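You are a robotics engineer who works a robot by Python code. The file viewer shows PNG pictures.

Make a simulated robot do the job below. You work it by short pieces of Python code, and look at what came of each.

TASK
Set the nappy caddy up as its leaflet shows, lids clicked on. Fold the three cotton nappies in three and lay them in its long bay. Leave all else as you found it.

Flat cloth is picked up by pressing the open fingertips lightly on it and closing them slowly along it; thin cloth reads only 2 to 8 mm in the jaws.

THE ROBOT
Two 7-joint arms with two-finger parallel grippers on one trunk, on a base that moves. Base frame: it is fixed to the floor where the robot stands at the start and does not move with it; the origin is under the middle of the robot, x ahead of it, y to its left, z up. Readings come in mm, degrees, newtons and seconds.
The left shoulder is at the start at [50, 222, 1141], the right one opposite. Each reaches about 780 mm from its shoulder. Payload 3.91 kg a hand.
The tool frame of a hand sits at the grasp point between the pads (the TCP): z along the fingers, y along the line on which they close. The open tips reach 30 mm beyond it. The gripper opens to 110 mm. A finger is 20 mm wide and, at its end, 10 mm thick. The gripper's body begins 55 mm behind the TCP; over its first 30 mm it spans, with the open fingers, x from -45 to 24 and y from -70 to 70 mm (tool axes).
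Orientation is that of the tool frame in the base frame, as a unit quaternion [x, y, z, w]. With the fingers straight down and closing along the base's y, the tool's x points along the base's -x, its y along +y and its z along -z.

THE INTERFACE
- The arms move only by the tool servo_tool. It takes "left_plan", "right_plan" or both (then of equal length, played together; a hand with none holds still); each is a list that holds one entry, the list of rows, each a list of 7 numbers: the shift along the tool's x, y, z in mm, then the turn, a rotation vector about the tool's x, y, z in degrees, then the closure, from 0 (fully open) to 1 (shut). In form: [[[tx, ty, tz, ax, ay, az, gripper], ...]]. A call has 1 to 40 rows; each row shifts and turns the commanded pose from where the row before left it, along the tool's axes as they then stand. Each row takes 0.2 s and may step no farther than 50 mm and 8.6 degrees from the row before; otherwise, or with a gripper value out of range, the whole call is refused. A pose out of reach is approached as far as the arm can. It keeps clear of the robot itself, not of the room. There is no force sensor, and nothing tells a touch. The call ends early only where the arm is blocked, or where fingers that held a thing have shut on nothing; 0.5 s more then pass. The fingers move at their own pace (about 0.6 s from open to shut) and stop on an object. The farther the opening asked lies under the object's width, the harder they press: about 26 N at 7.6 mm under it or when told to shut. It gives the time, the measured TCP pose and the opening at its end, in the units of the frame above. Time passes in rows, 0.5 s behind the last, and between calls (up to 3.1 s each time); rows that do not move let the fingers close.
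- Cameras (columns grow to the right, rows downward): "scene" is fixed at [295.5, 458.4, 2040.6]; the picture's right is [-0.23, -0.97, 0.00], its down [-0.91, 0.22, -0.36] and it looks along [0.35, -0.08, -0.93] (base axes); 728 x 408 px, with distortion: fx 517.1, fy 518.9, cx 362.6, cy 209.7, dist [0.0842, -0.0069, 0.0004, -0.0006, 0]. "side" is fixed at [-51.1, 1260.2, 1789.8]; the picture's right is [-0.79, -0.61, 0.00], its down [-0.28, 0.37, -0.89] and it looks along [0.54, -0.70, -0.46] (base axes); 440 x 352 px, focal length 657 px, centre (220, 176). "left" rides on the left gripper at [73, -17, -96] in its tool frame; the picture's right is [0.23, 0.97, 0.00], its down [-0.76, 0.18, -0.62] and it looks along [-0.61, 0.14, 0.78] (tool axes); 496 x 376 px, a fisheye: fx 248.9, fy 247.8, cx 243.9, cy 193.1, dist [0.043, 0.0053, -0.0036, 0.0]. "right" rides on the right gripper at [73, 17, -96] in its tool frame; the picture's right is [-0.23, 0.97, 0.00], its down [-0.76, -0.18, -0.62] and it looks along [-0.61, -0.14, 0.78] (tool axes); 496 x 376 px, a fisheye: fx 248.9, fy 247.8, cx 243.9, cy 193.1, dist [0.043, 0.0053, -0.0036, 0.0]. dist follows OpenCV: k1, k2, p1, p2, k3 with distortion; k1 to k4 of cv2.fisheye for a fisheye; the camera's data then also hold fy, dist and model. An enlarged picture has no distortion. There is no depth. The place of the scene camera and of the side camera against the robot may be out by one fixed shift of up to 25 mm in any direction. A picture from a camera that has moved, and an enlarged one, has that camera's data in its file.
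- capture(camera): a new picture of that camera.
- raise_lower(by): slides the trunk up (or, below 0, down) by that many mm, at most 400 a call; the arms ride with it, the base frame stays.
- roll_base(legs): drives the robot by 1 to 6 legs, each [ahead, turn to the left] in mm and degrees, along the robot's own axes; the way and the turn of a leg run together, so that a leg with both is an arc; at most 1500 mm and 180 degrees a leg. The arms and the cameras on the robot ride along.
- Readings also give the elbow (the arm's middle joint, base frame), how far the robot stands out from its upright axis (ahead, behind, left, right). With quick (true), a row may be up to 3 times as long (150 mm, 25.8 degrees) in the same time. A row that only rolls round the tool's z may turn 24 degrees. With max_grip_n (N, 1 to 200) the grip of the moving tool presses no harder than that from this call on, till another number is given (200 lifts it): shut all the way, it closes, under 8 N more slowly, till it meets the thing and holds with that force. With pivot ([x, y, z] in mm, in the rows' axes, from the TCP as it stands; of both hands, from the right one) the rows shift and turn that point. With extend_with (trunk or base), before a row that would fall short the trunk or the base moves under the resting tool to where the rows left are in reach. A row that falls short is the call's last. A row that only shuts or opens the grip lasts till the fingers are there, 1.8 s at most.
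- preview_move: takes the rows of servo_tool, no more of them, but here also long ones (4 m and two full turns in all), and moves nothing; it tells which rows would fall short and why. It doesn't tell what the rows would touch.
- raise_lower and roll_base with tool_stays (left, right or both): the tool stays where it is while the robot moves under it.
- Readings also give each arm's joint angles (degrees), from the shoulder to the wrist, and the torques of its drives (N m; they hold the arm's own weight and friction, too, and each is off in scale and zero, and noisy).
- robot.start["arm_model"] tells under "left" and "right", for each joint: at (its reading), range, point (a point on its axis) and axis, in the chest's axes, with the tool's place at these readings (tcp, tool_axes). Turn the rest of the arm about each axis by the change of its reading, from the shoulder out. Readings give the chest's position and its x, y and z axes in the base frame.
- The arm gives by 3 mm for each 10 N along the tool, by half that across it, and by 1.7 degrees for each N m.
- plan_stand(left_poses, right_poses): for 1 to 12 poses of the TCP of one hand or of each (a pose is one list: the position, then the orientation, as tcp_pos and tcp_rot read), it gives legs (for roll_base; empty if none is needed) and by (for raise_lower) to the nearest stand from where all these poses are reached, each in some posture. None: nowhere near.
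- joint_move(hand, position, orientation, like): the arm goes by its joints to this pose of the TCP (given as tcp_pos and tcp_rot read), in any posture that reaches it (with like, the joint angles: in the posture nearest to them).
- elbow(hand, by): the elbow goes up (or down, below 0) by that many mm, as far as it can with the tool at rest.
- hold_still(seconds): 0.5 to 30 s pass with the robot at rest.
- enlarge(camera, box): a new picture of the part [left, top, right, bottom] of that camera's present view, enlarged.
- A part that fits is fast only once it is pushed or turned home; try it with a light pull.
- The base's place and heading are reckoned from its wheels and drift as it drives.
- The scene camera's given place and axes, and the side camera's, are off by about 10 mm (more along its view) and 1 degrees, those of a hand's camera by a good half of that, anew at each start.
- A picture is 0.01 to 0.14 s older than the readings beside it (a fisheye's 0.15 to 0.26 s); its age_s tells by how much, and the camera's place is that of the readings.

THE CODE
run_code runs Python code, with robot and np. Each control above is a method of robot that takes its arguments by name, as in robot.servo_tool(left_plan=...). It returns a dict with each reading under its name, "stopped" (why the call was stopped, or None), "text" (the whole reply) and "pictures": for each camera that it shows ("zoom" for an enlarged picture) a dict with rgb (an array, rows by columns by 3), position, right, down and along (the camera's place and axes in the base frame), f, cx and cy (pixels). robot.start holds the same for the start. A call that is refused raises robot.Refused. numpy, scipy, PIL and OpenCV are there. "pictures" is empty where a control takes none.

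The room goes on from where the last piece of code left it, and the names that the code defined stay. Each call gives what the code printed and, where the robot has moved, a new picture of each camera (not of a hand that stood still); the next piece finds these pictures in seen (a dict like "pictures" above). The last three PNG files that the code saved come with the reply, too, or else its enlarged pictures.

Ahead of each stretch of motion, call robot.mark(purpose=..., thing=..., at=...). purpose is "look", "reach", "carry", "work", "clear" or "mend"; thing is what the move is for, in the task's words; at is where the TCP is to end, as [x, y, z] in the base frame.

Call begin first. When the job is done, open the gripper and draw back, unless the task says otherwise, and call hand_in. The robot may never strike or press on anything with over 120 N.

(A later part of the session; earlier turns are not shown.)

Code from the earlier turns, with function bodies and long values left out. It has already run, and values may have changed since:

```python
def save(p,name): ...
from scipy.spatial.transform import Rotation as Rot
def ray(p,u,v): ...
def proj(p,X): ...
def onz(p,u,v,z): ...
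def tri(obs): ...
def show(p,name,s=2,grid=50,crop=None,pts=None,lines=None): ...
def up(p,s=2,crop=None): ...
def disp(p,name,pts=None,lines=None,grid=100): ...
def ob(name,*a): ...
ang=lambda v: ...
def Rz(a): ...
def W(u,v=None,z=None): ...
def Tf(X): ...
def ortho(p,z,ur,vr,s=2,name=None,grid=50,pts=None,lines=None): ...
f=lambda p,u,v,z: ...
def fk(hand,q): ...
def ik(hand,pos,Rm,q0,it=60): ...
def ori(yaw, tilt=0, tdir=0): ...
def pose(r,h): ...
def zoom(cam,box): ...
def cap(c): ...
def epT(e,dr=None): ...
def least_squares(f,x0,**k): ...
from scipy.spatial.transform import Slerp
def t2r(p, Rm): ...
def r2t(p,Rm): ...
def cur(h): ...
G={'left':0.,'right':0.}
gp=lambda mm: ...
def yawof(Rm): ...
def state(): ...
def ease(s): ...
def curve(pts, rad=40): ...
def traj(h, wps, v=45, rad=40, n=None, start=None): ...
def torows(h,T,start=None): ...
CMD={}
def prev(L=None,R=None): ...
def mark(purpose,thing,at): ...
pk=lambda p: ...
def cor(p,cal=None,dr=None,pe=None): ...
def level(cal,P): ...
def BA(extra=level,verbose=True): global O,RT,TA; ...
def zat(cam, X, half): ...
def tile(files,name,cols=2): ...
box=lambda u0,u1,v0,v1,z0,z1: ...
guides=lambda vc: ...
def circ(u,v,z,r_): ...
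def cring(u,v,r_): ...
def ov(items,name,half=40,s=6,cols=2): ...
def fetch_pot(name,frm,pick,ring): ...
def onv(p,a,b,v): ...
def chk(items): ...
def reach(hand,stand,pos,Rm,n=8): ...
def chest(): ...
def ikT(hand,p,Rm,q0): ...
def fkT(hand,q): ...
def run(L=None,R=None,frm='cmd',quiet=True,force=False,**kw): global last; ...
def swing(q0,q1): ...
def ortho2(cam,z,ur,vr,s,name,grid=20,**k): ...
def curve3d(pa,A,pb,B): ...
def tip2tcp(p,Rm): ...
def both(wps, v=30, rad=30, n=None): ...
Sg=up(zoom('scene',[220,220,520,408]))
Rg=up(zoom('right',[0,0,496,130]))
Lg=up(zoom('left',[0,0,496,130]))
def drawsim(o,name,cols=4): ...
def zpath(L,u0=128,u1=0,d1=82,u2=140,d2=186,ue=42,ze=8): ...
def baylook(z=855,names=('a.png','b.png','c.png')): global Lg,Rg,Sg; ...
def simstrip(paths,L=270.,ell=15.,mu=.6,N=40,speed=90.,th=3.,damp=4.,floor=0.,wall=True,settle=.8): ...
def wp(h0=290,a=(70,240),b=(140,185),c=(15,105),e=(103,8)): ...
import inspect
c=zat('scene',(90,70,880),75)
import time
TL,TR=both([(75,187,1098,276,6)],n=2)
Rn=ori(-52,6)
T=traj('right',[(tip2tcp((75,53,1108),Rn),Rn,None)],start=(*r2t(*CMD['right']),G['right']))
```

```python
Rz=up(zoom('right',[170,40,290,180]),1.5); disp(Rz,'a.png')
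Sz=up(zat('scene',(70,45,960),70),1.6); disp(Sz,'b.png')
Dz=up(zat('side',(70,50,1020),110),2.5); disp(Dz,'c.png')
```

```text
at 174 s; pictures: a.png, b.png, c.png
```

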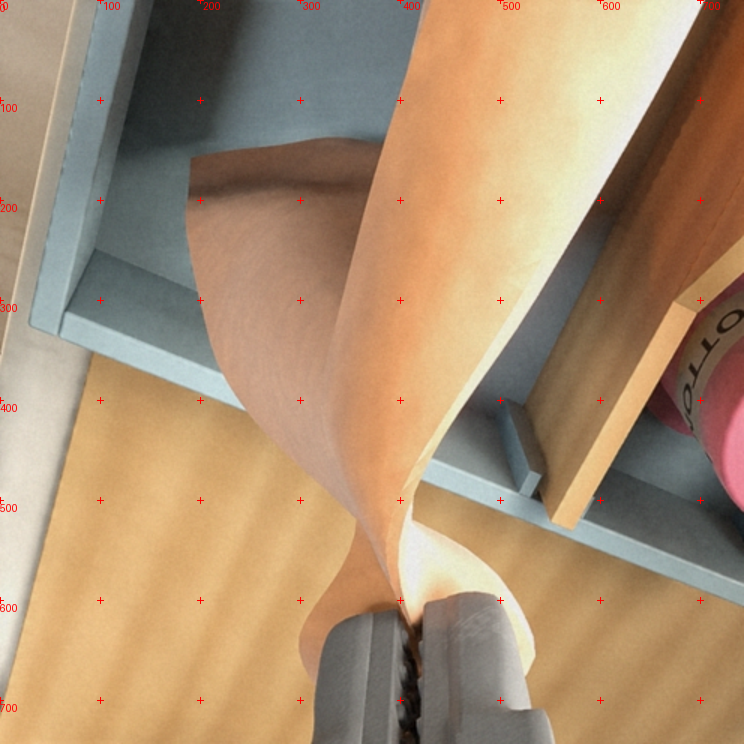

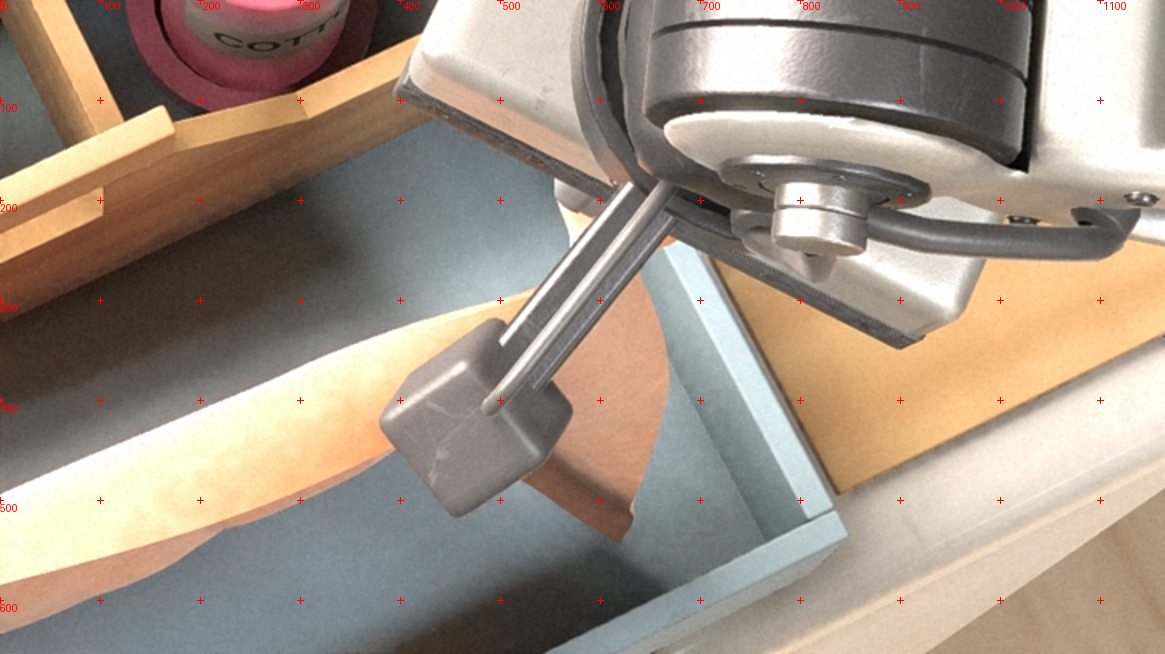

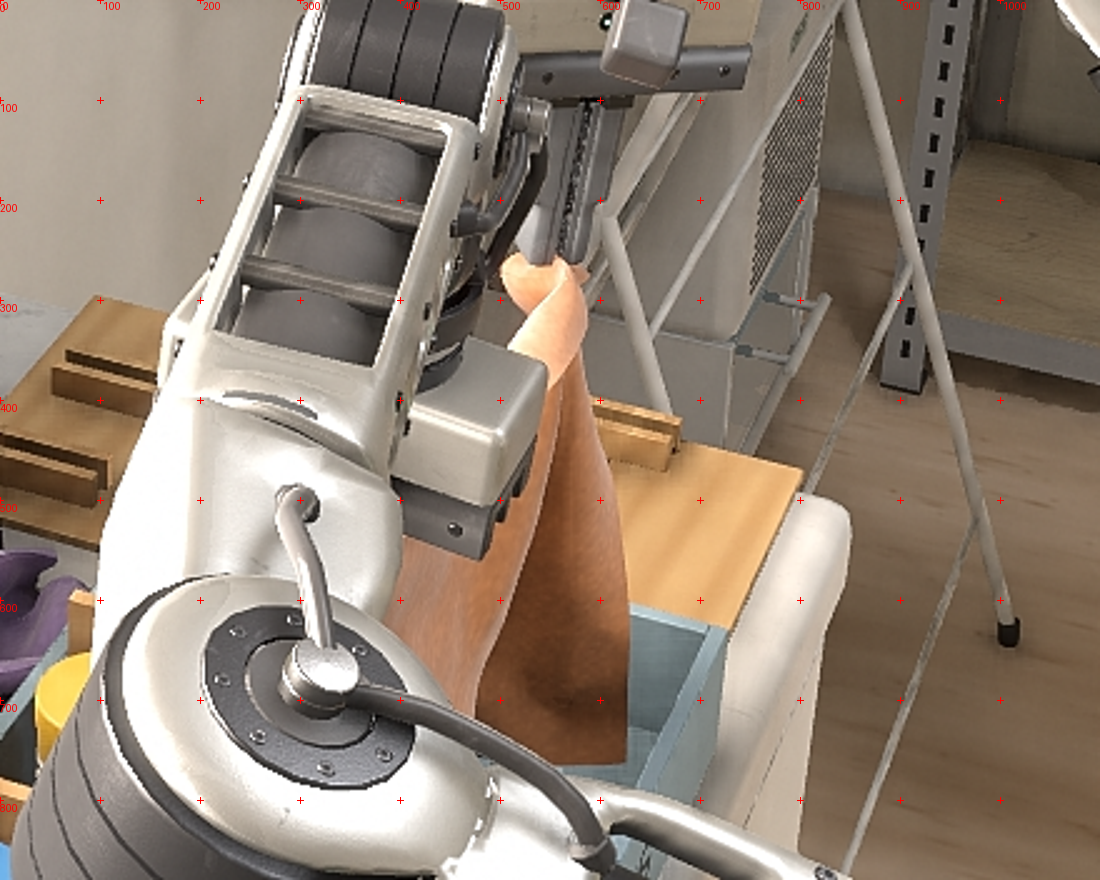

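```python
X,e=tri([(cor(Rz),191,157),(cor(Sz),622,541)]); print(Tf(X),e)
for X,e in curve3d(Rz,[(188,200),(190,260),(205,330),(228,390),(280,445),(330,490),(358,520)],Sz,[(622,541),(633,515),(650,460),(666,400),(668,360),(660,315),(645,280)]): print(np.round(X),e)
for px in [(191,157),(260,148),(330,138),(380,144)]: print(np.round(f(Rz,*px,854)))
for px in [(435,665),(455,600),(480,500),(510,400),(540,270),(580,130),(612,0)]: print(np.round(f(Lg,*px,854)))
```

```text
[ 27.   45.7 871.2] [0.4, 0.4]
[ 29.  46. 915.] 0.0
[ 33.  46. 963.] 0.0
[ 40.  43. 993.] 0.0
[  46.   42. 1016.] 0.0
[  58.   41. 1030.] 0.0
[  63.   45. 1052.] 2.0
[  63.   51. 1075.] 4.6
[ 27.  42. 854.]
[ 45.  53. 854.]
[ 63.  63. 854.]
[ 77.  68. 854.]
[118. 317. 854.]
[113. 284. 854.]
[109. 241. 854.]
[104. 204. 854.]
[102. 164. 854.]
[ 97. 128. 854.]
[ 95. 101. 854.]
at 174 s; pictures: none, as the robot has not moved
```

```python
Rzp=Rz
def Rz(a): return Rot.from_euler('z',a,degrees=True).as_matrix()
print(np.round(ori(-52,6),2))
YAW={'left':90,'right':-52}
def tips():
    o={}
    for h in('left','right'):
        p,Rm=r2t(*CMD[h]); o[h]=(p+34.5*Rm[:,2],Rm)
    return o
def duo(wps,v=30,rad=30,n=None):
    # wps: (u, vc, z of the mid point of the tips, length between tips, du, dz of right against left, tilt, yawL, yawR)
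    o=tips(); tl,Rl=o['left']; tr,Rr=o['right']; c0=(tl+tr)/2; d0=tr-tl
    P=[c0]+[np.array(w[:3],float) for w in wps]; out_,s,kn=curve(P,rad); vs=v if np.ndim(v) else [v]*len(wps)
    par=np.array([[np.linalg.norm(d0),d0[0],d0[2]]]+[list(w[3:6]) for w in wps],float)
    RL=Rot.from_matrix(np.array([Rl]+[ori(w[7],w[6]) for w in wps])); RR=Rot.from_matrix(np.array([Rr]+[ori(w[8],w[6]) for w in wps]))
    cost=np.array([max((kn[i+1]-kn[i])/vs[i],np.degrees((RL[i].inv()*RL[i+1]).magnitude())/7,np.degrees((RR[i].inv()*RR[i+1]).magnitude())/7,np.abs(par[i+1]-par[i]).max()/20,1e-3) for i in range(len(wps))]); ck=np.r_[0,np.cumsum(cost)]; tot=ck[-1]
    N=int(np.ceil(tot+2)) if n is None else n; ta=min(2,N/2); t=np.arange(1,N+1.); vm=tot/(N-ta)
    c=np.clip(np.where(t<ta,.5*vm*t*t/ta,np.where(t>N-ta,tot-.5*vm*(N-t)**2/ta,vm*(t-ta/2))),0,tot)
    A=Slerp(ck,RL)(c).as_matrix(); B=Slerp(ck,RR)(c).as_matrix(); TL=[];TR=[]
    for i,x in enumerate(c):
        ss=np.interp(x,ck,kn); p=np.array([np.interp(ss,s,out_[:,k]) for k in range(3)]); Ln,du,dz=[np.interp(x,ck,par[:,k]) for k in range(3)]
        d=np.array([du,-np.sqrt(Ln**2-du**2-dz**2),dz])
        TL.append((tip2tcp(p-d/2,A[i]),A[i],G['left'])); TR.append((tip2tcp(p+d/2,B[i]),B[i],G['right']))
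    return TL,TR
print(tips())
mark('work','orange cotton nappy: hang it square at the far side of the bay',(128,190,1172))
TL,TR=duo([(135,190,1138,274,0,-30,8,90,-65)],v=25)
run(L=TL,R=TR)
baylook(865)
```

```text
[[-0.6  0.8  0.1]
 [ 0.8  0.6  0. ]
 [-0.1  0.1 -1. ]]
{'left': (array([  75.,  325., 1098.]), array([[-0. , -1. ,  0.1],
       [-1. ,  0. , -0. ],
       [-0. , -0.1, -1. ]])), 'right': (array([  75.,   53., 1108.]), array([[-0.6,  0.8,  0.1],
       [ 0.8,  0.6, -0. ],
       [-0.1,  0.1, -1. ]]))}
left 5 rows; at [ 129.1  325.5 1188.2] off [-1.1 -0.6  1.1] [-0.2, 0.5, 0.0] gap 2.2 q [114, 4, -85, 77, -75, 98, -23]
right 5 rows; at [ 130.5   53.5 1156.6] off [ 0.3 -0.3 -0.5] [0.4, -0.1, 0.0] gap 1.8 q [116, 69, -90, 110, -79, 103, -65]
at 177 s; pictures: scene, right, left, side, a.png, b.png, c.png
```

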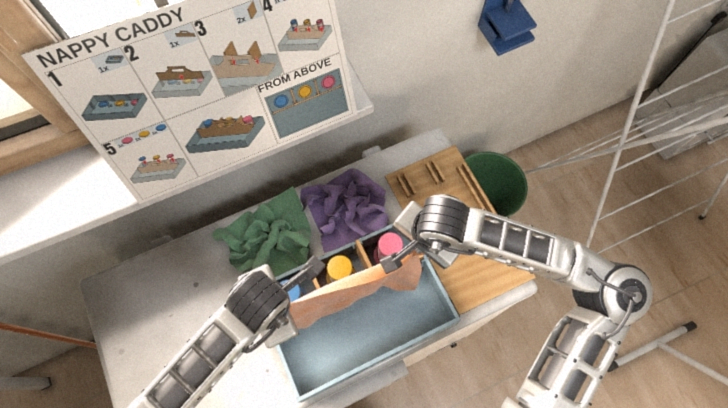

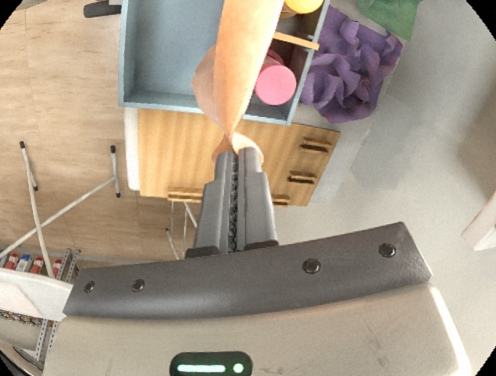

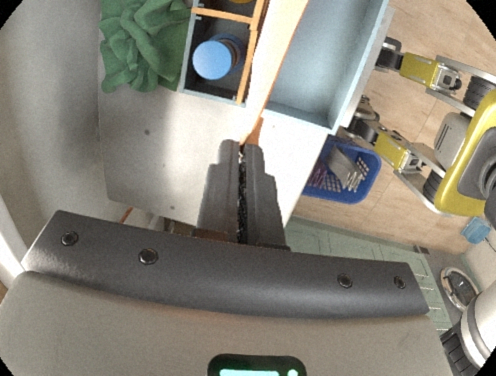

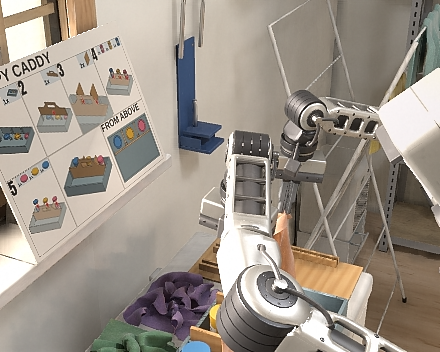

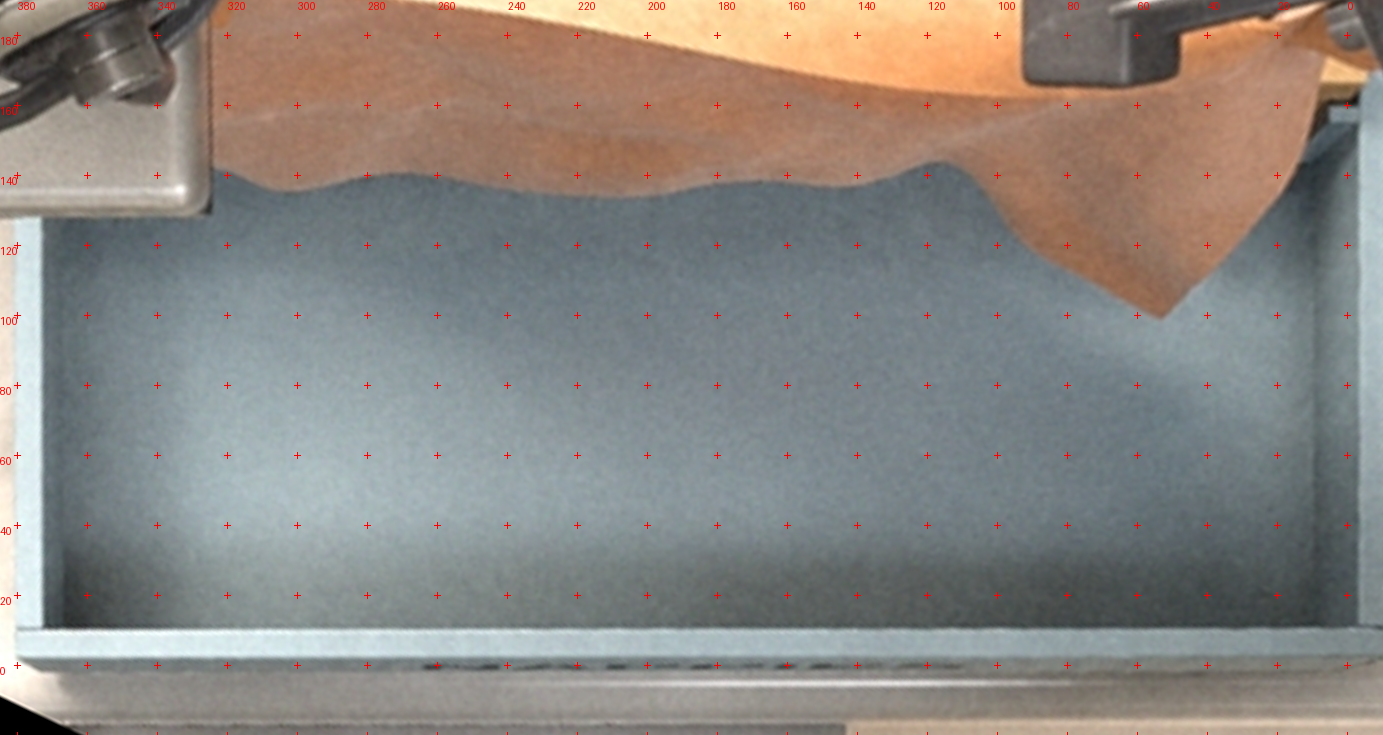

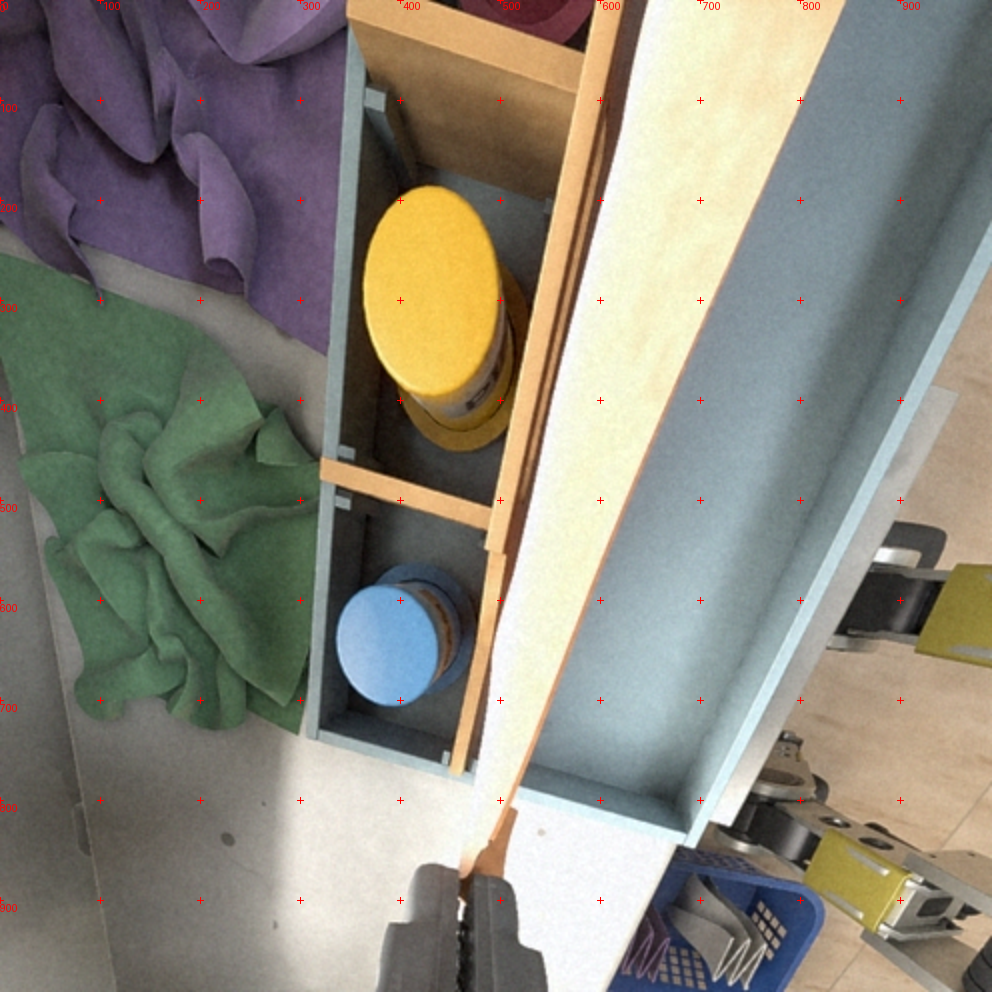

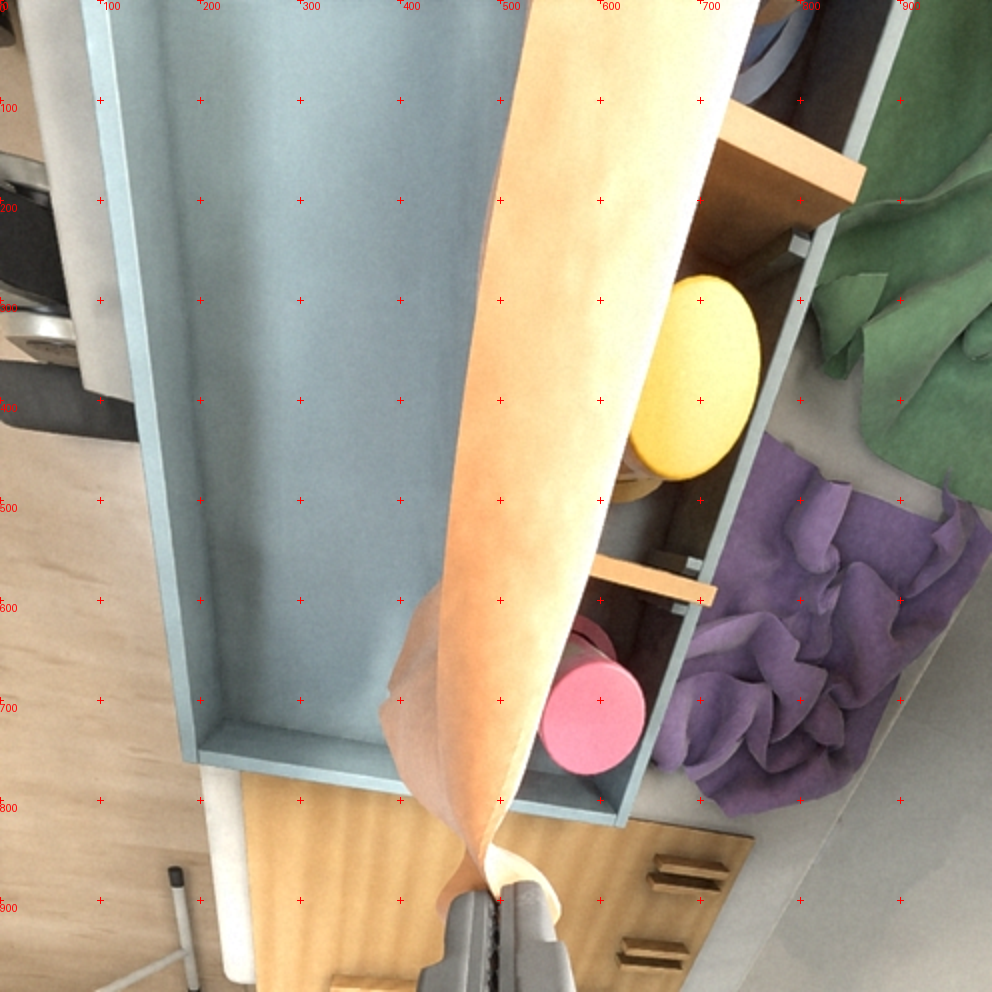

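```python
X,e=tri([(cor(Rg),380,705),(cor(Sg),*proj(cor(Sg),W(np.array([99,53,865.])))[0])]); print(Tf(X),e)
mark('work','orange cotton nappy: lay first third in the long bay',(78,192,1134))
TL,TR=duo([(165,183,1136,274,16,-30,10,90,-65),(152,184,1114,274,16,-32,10,90,-65),(82,192,1100,274,0,-32,6,90,-65)],v=[16,10,18],rad=10)
run(L=TL,R=TR)
baylook(856)
```

```text
[ 94.8  55.1 922.7] [8.7, 8.7]
left 10 rows; at [  77.1  327.9 1150.9] off [-1.3 -0.1  0.6] [-0.1, 0.1, -0.2] gap 2.2 q [111, 8, -85, 93, -74, 95, -12]
right 10 rows; at [  78.3   56.  1118.4] off [-0.1  0.1  0.1] [0.2, 0.1, 0.1] gap 1.8 q [114, 76, -92, 124, -78, 101, -59]
at 181 s; pictures: scene, right, left, side, a.png, b.png, c.png
```

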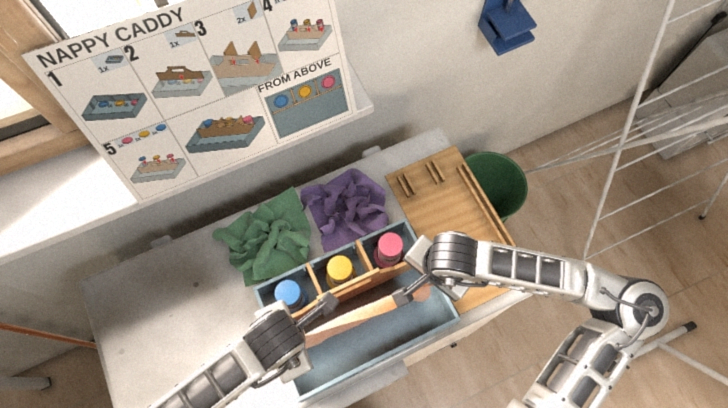

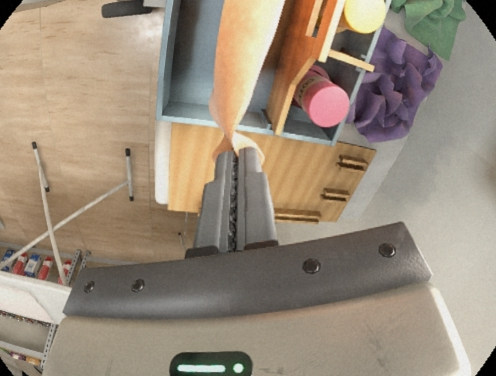

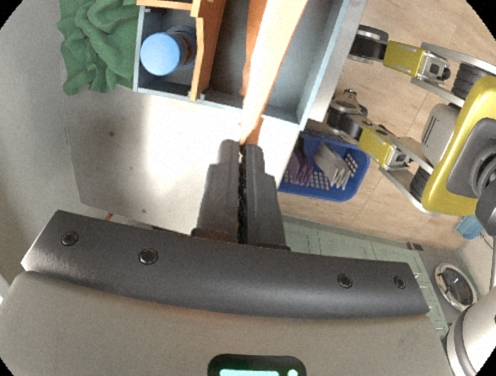

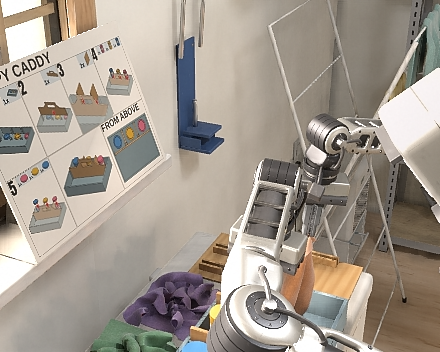

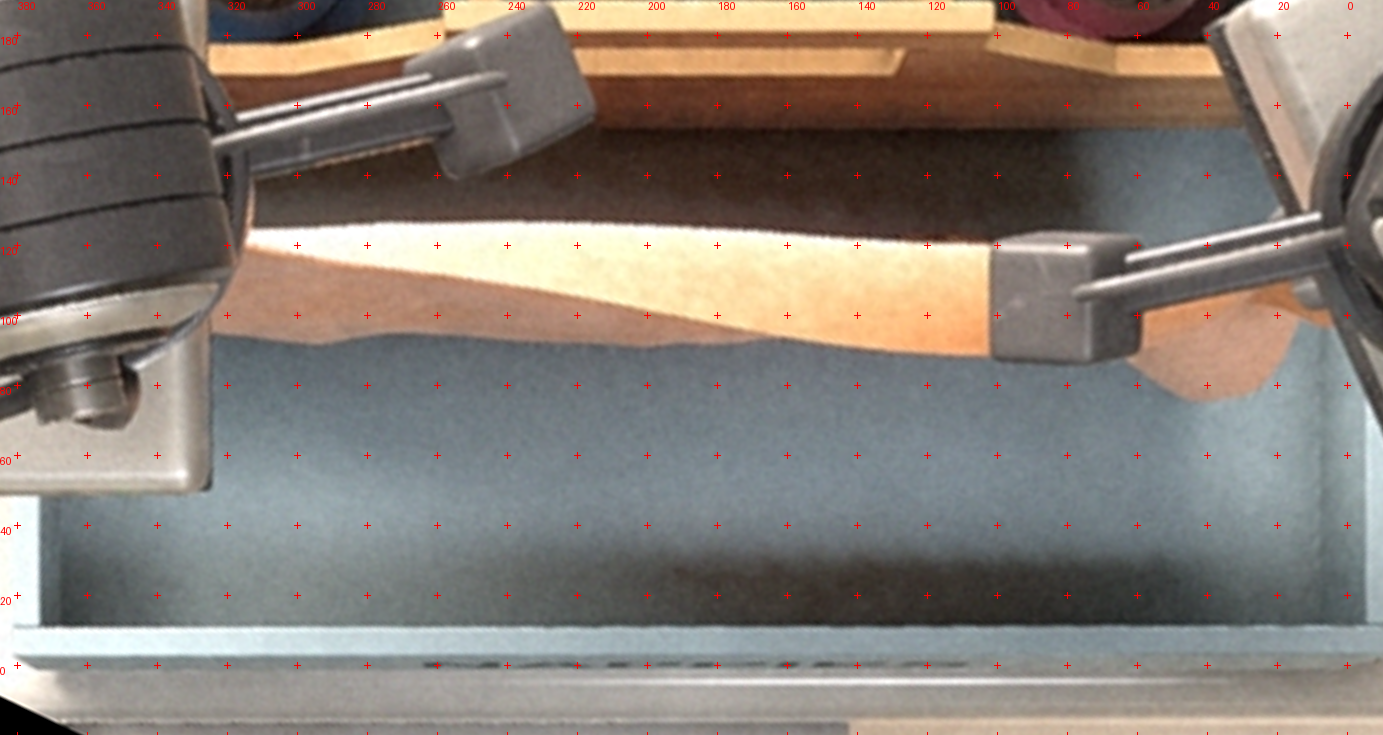

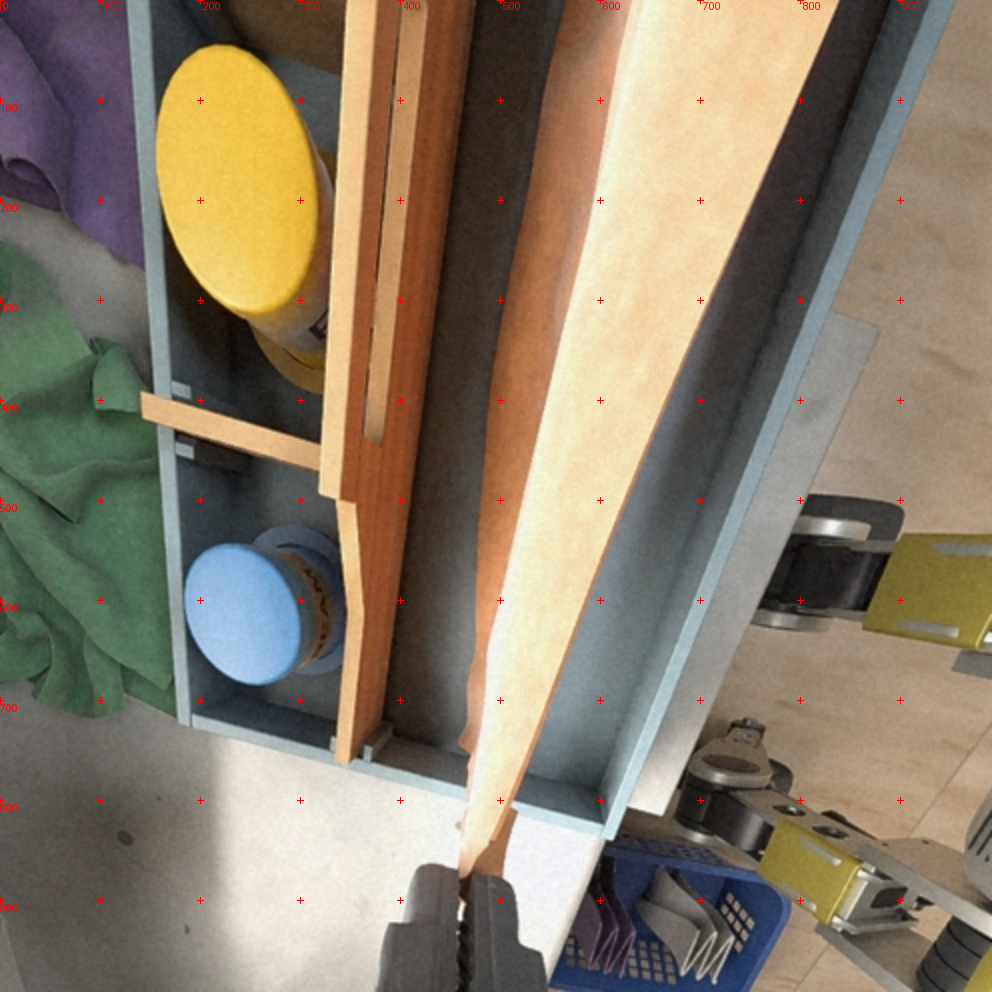

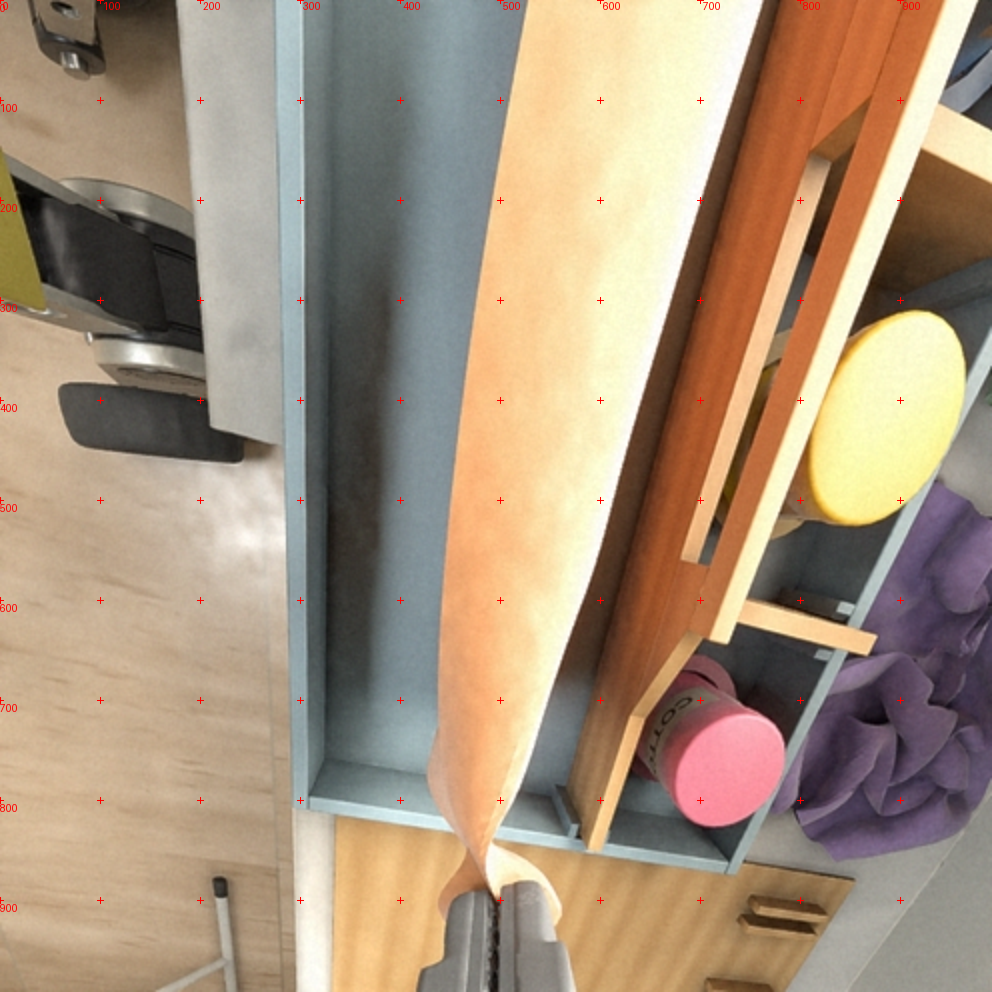

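```python
Lw=up(zoom('left',[150,0,400,20]),2)
Lw=up(zoom('left',[0,0,496,130]),3)
ortho(Lw,854,(0,170),(0,385),3.5,'a.png',grid=20)
Dz=up(zat('side',(70,50,1000),110),2.5); disp(Dz,'c.png')
```

```text
at 181 s; pictures: a.png, c.png
```

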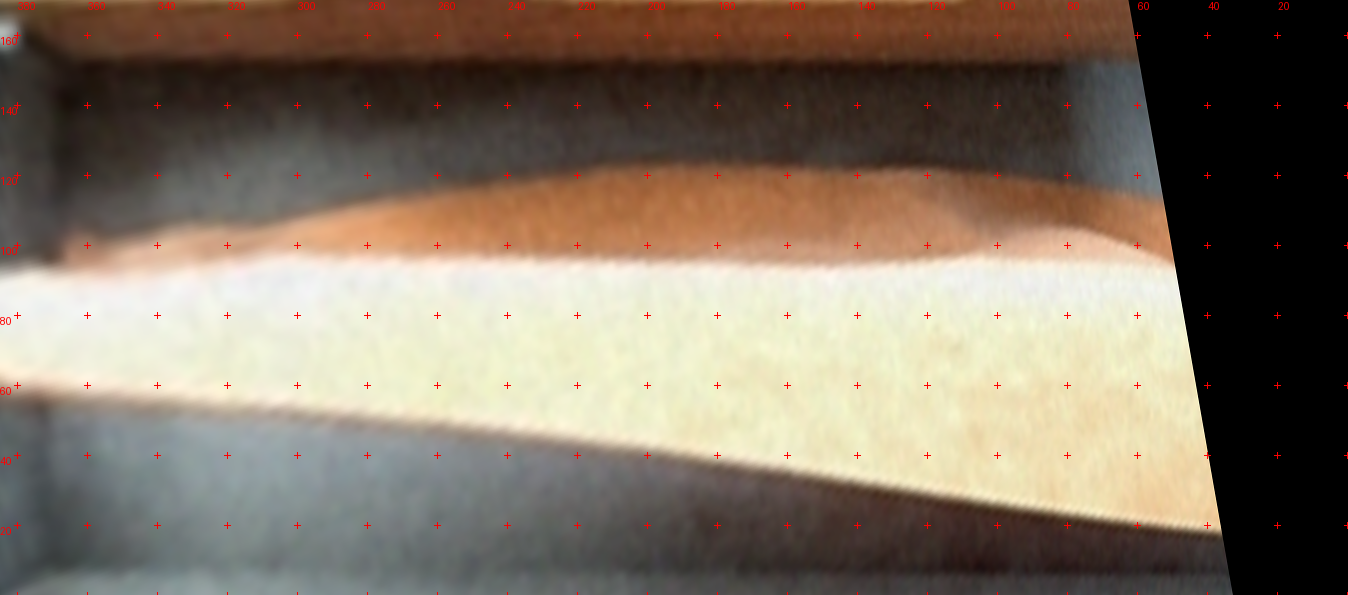

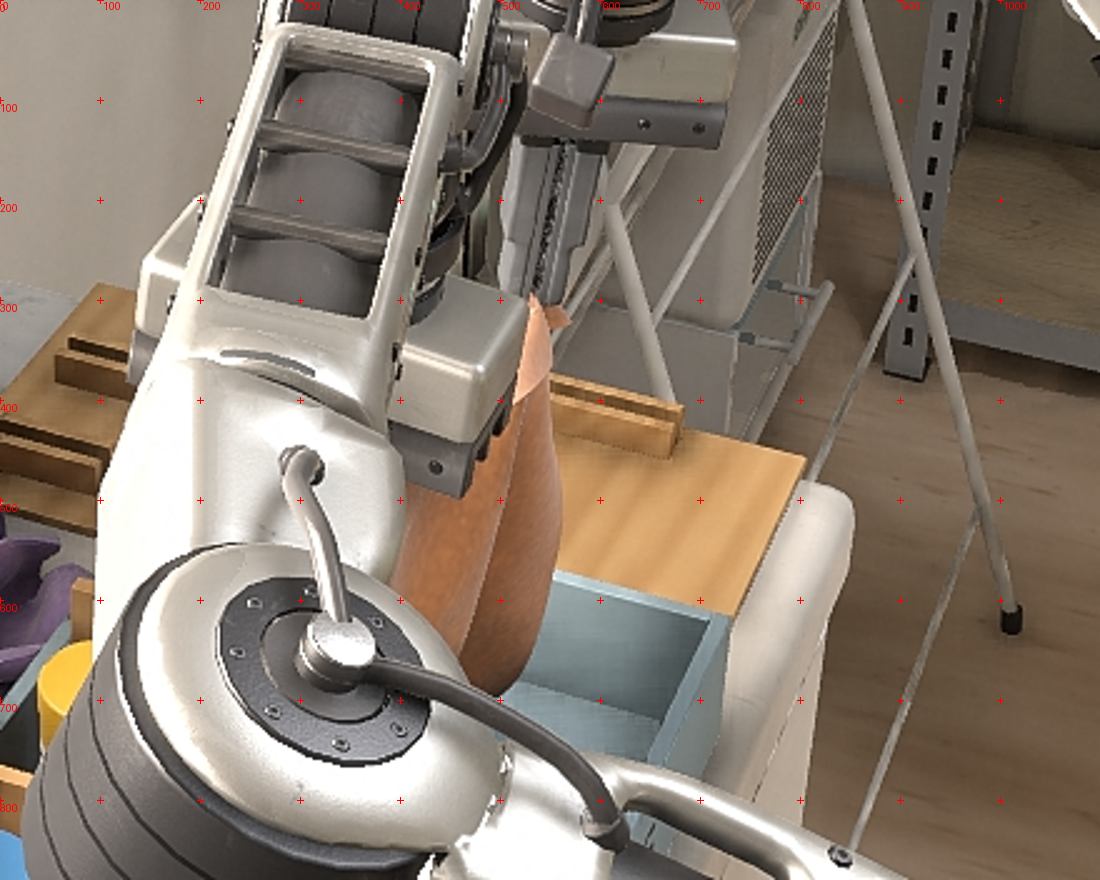

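```python
t0=time.time()
pre=[(150,290),(152,262),(82,248)]
cands=[[(45,232),(12,195),(12,180),(80,160),(138,118),(128,70),(95,35),(45,12)],
       [(45,232),(5,190),(5,170),(80,150),(140,110),(125,55),(90,25),(45,12)],
       [(45,232),(12,195),(20,175),(100,150),(140,120),(135,80),(100,40),(45,12)]]
paths=[];els=[]
for c_ in cands:
    for el in (12,17):
        paths.append(pre+c_); els.append(el)
o=simstrip(paths,L=283,ell=els,mu=.6)
print(time.time()-t0,o.shape)
drawsim(o,paths,'a.png') if 'paths' in inspect.signature(drawsim).parameters else None
```

```text
8.649189472198486 (23, 6, 40, 2)
at 181 s; pictures: none, as the robot has not moved
```

```python
drawsim(o,'a.png',cols=3)
```

```text
at 181 s; pictures: a.png
```

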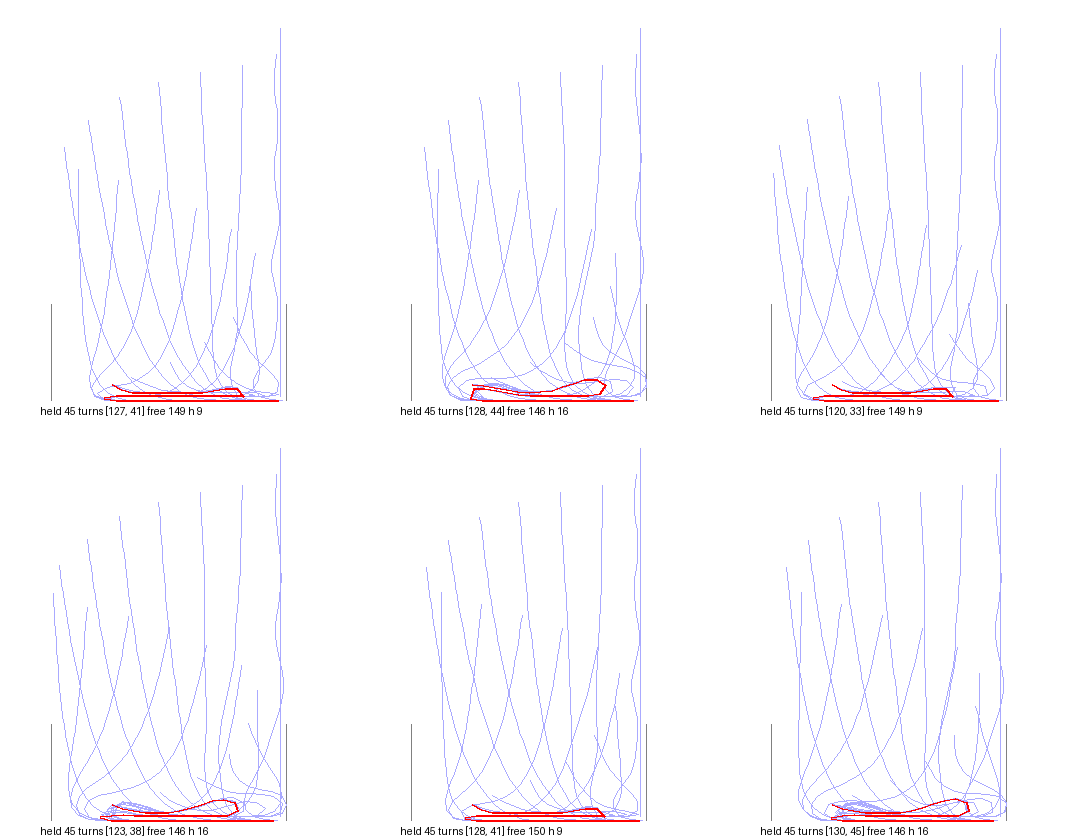

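```python
pre=[(148,290),(148,262),(82,248)]
for L_ in (262,268,274,280):
    cs=[(el,mu) for el in (12,17,22) for mu in (.15,.3,.6)]
    o=simstrip([pre]*len(cs),L=L_,ell=[c[0] for c in cs],mu=[c[1] for c in cs],N=34)
    print(L_,[(cs[i],round(o[-1][i][-1,0]),round(o[-1][i][np.argmin(abs(o[-1][i][:,1]-50)),0])) for i in range(len(cs))])
```

```text
262 [((12, 0.15), 106, 82), ((12, 0.3), 111, 85), ((12, 0.6), 119, 89), ((17, 0.15), 113, 82), ((17, 0.3), 118, 86), ((17, 0.6), 124, 91), ((22, 0.15), 119, 85), ((22, 0.3), 124, 89), ((22, 0.6), 130, 94)]
268 [((12, 0.15), 56, 84), ((12, 0.3), 105, 101), ((12, 0.6), 126, 91), ((17, 0.15), 118, 82), ((17, 0.3), 124, 87), ((17, 0.6), 133, 92), ((22, 0.15), 126, 85), ((22, 0.3), 131, 89), ((22, 0.6), 138, 94)]
274 [((12, 0.15), 121, 83), ((12, 0.3), 129, 89), ((12, 0.6), 140, 96), ((17, 0.15), 125, 84), ((17, 0.3), 134, 90), ((17, 0.6), 141, 96), ((22, 0.15), 40, 83), ((22, 0.3), 139, 91), ((22, 0.6), 143, 95)]
280 [((12, 0.15), 130, 86), ((12, 0.3), 138, 91), ((12, 0.6), 144, 95), ((17, 0.15), 44, 87), ((17, 0.3), 104, 115), ((17, 0.6), 141, 91), ((22, 0.15), 138, 87), ((22, 0.3), 146, 93), ((22, 0.6), 148, 94)]
at 181 s; pictures: none, as the robot has not moved
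```

```python
cands=[[(45,215),(10,180),(10,160),(70,140),(125,105),(135,70),(100,32),(55,12)],
       [(45,215),(10,180),(20,165),(80,140),(130,100),(135,65),(100,32),(55,12)],
       [(50,215),(15,178),(30,160),(90,130),(130,90),(130,55),(95,28),(55,12)],
       [(50,212),(12,172),(12,155),(70,130),(120,95),(130,60),(95,28),(55,12)]]
paths=[];els=[];mus=[]
for el,mu in ((13,.45),(17,.35),(21,.25)):
    for c_ in cands: paths.append(pre+c_); els.append(el); mus.append(mu)
o=simstrip(paths,L=266,ell=els,mu=mus,N=38)
drawsim(o,'a.png',cols=4)
```

```text
at 181 s; pictures: a.png
```

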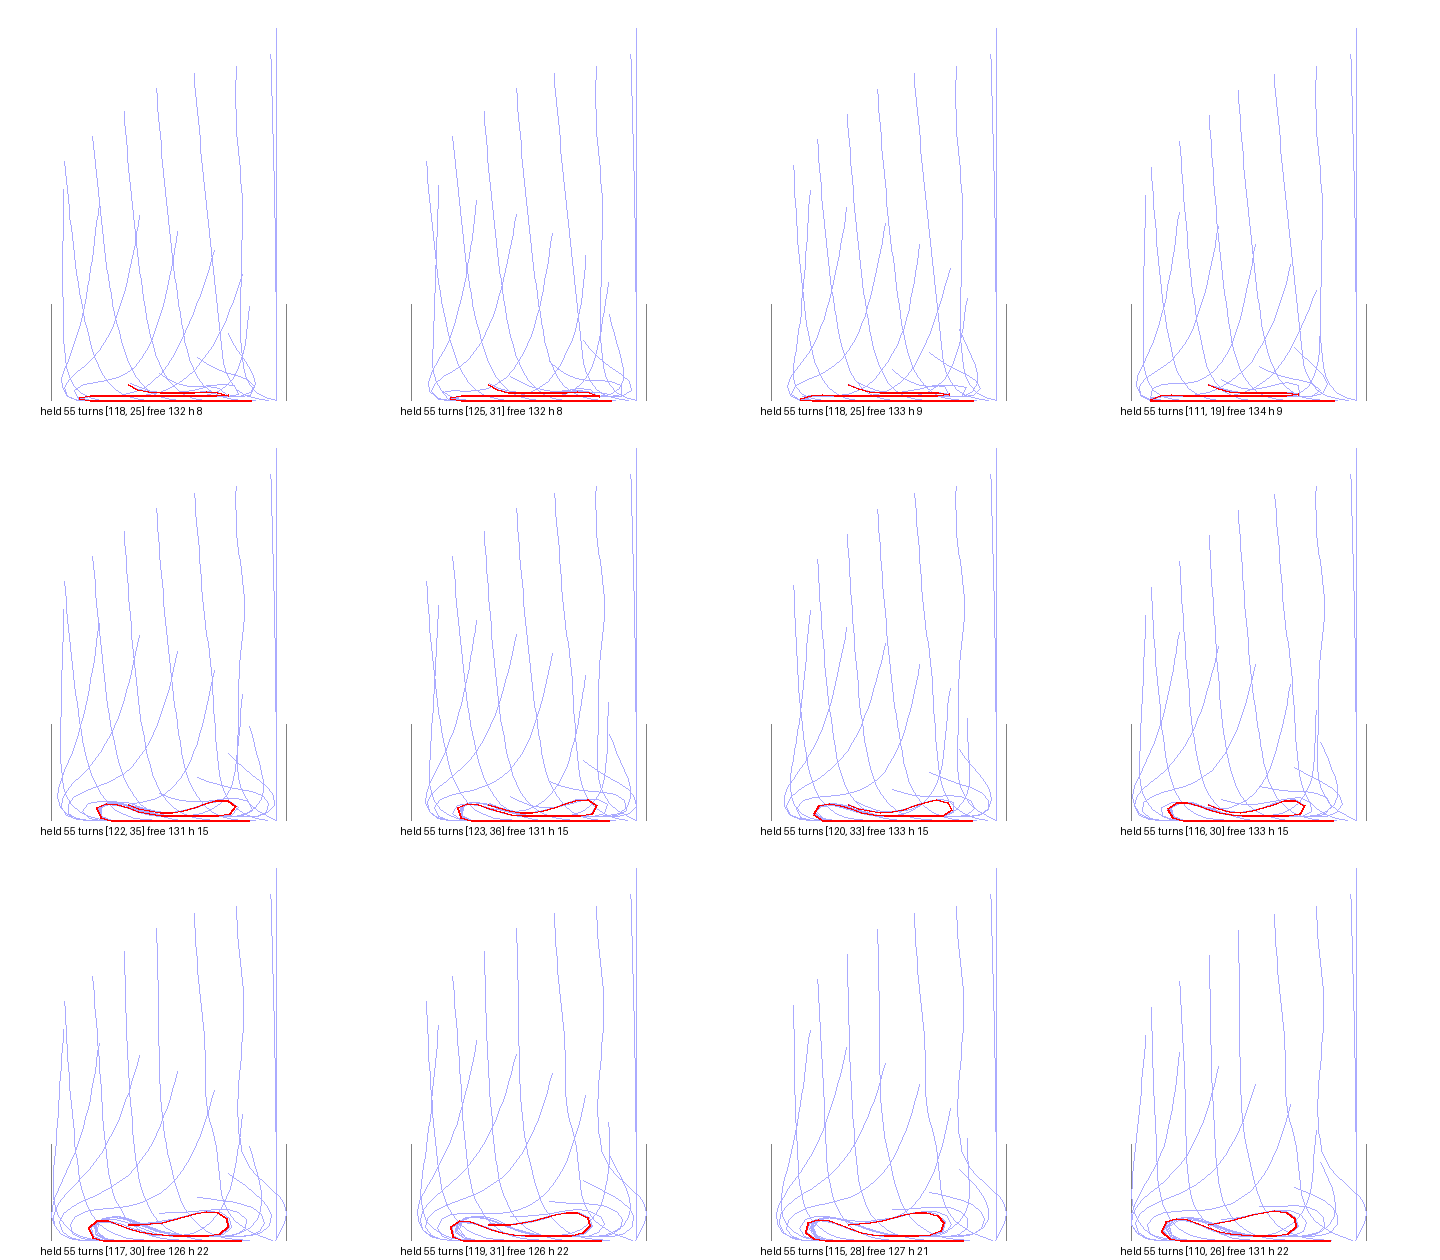

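```python
mark('work','orange cotton nappy: lay first third in the long bay',(14,204,1064))
TL,TR=duo([(48,199,852+216,274,0,-20,3,90,-70),(14,204,852+178,274,0,-14,0,90,-78)],v=20,rad=30)
run(L=TL,R=TR)
baylook(856)
Lw=up(zoom('left',[0,0,496,150]),3); ortho(Lw,854,(0,170),(0,385),3.5,'b.png',grid=20)
Rw=up(zoom('right',[0,0,496,150]),3); ortho(Rw,854,(0,170),(0,385),3.5,'c.png',grid=20)
```

```text
left 7 rows; at [  12.4  340.9 1072.3] off [-1.6  0.1  0.8] [-0.0, -0.2, -0.2] gap 2.2 q [105, 13, -90, 110, -75, 88, -1]
right 7 rows; at [  13.8   67.5 1057. ] off [-0.2  0.3 -0.5] [-0.0, -0.2, 0.0] gap 1.8 q [108, 82, -95, 138, -79, 97, -39]
at 183 s; pictures: scene, right, left, side, a.png, b.png, c.png
```

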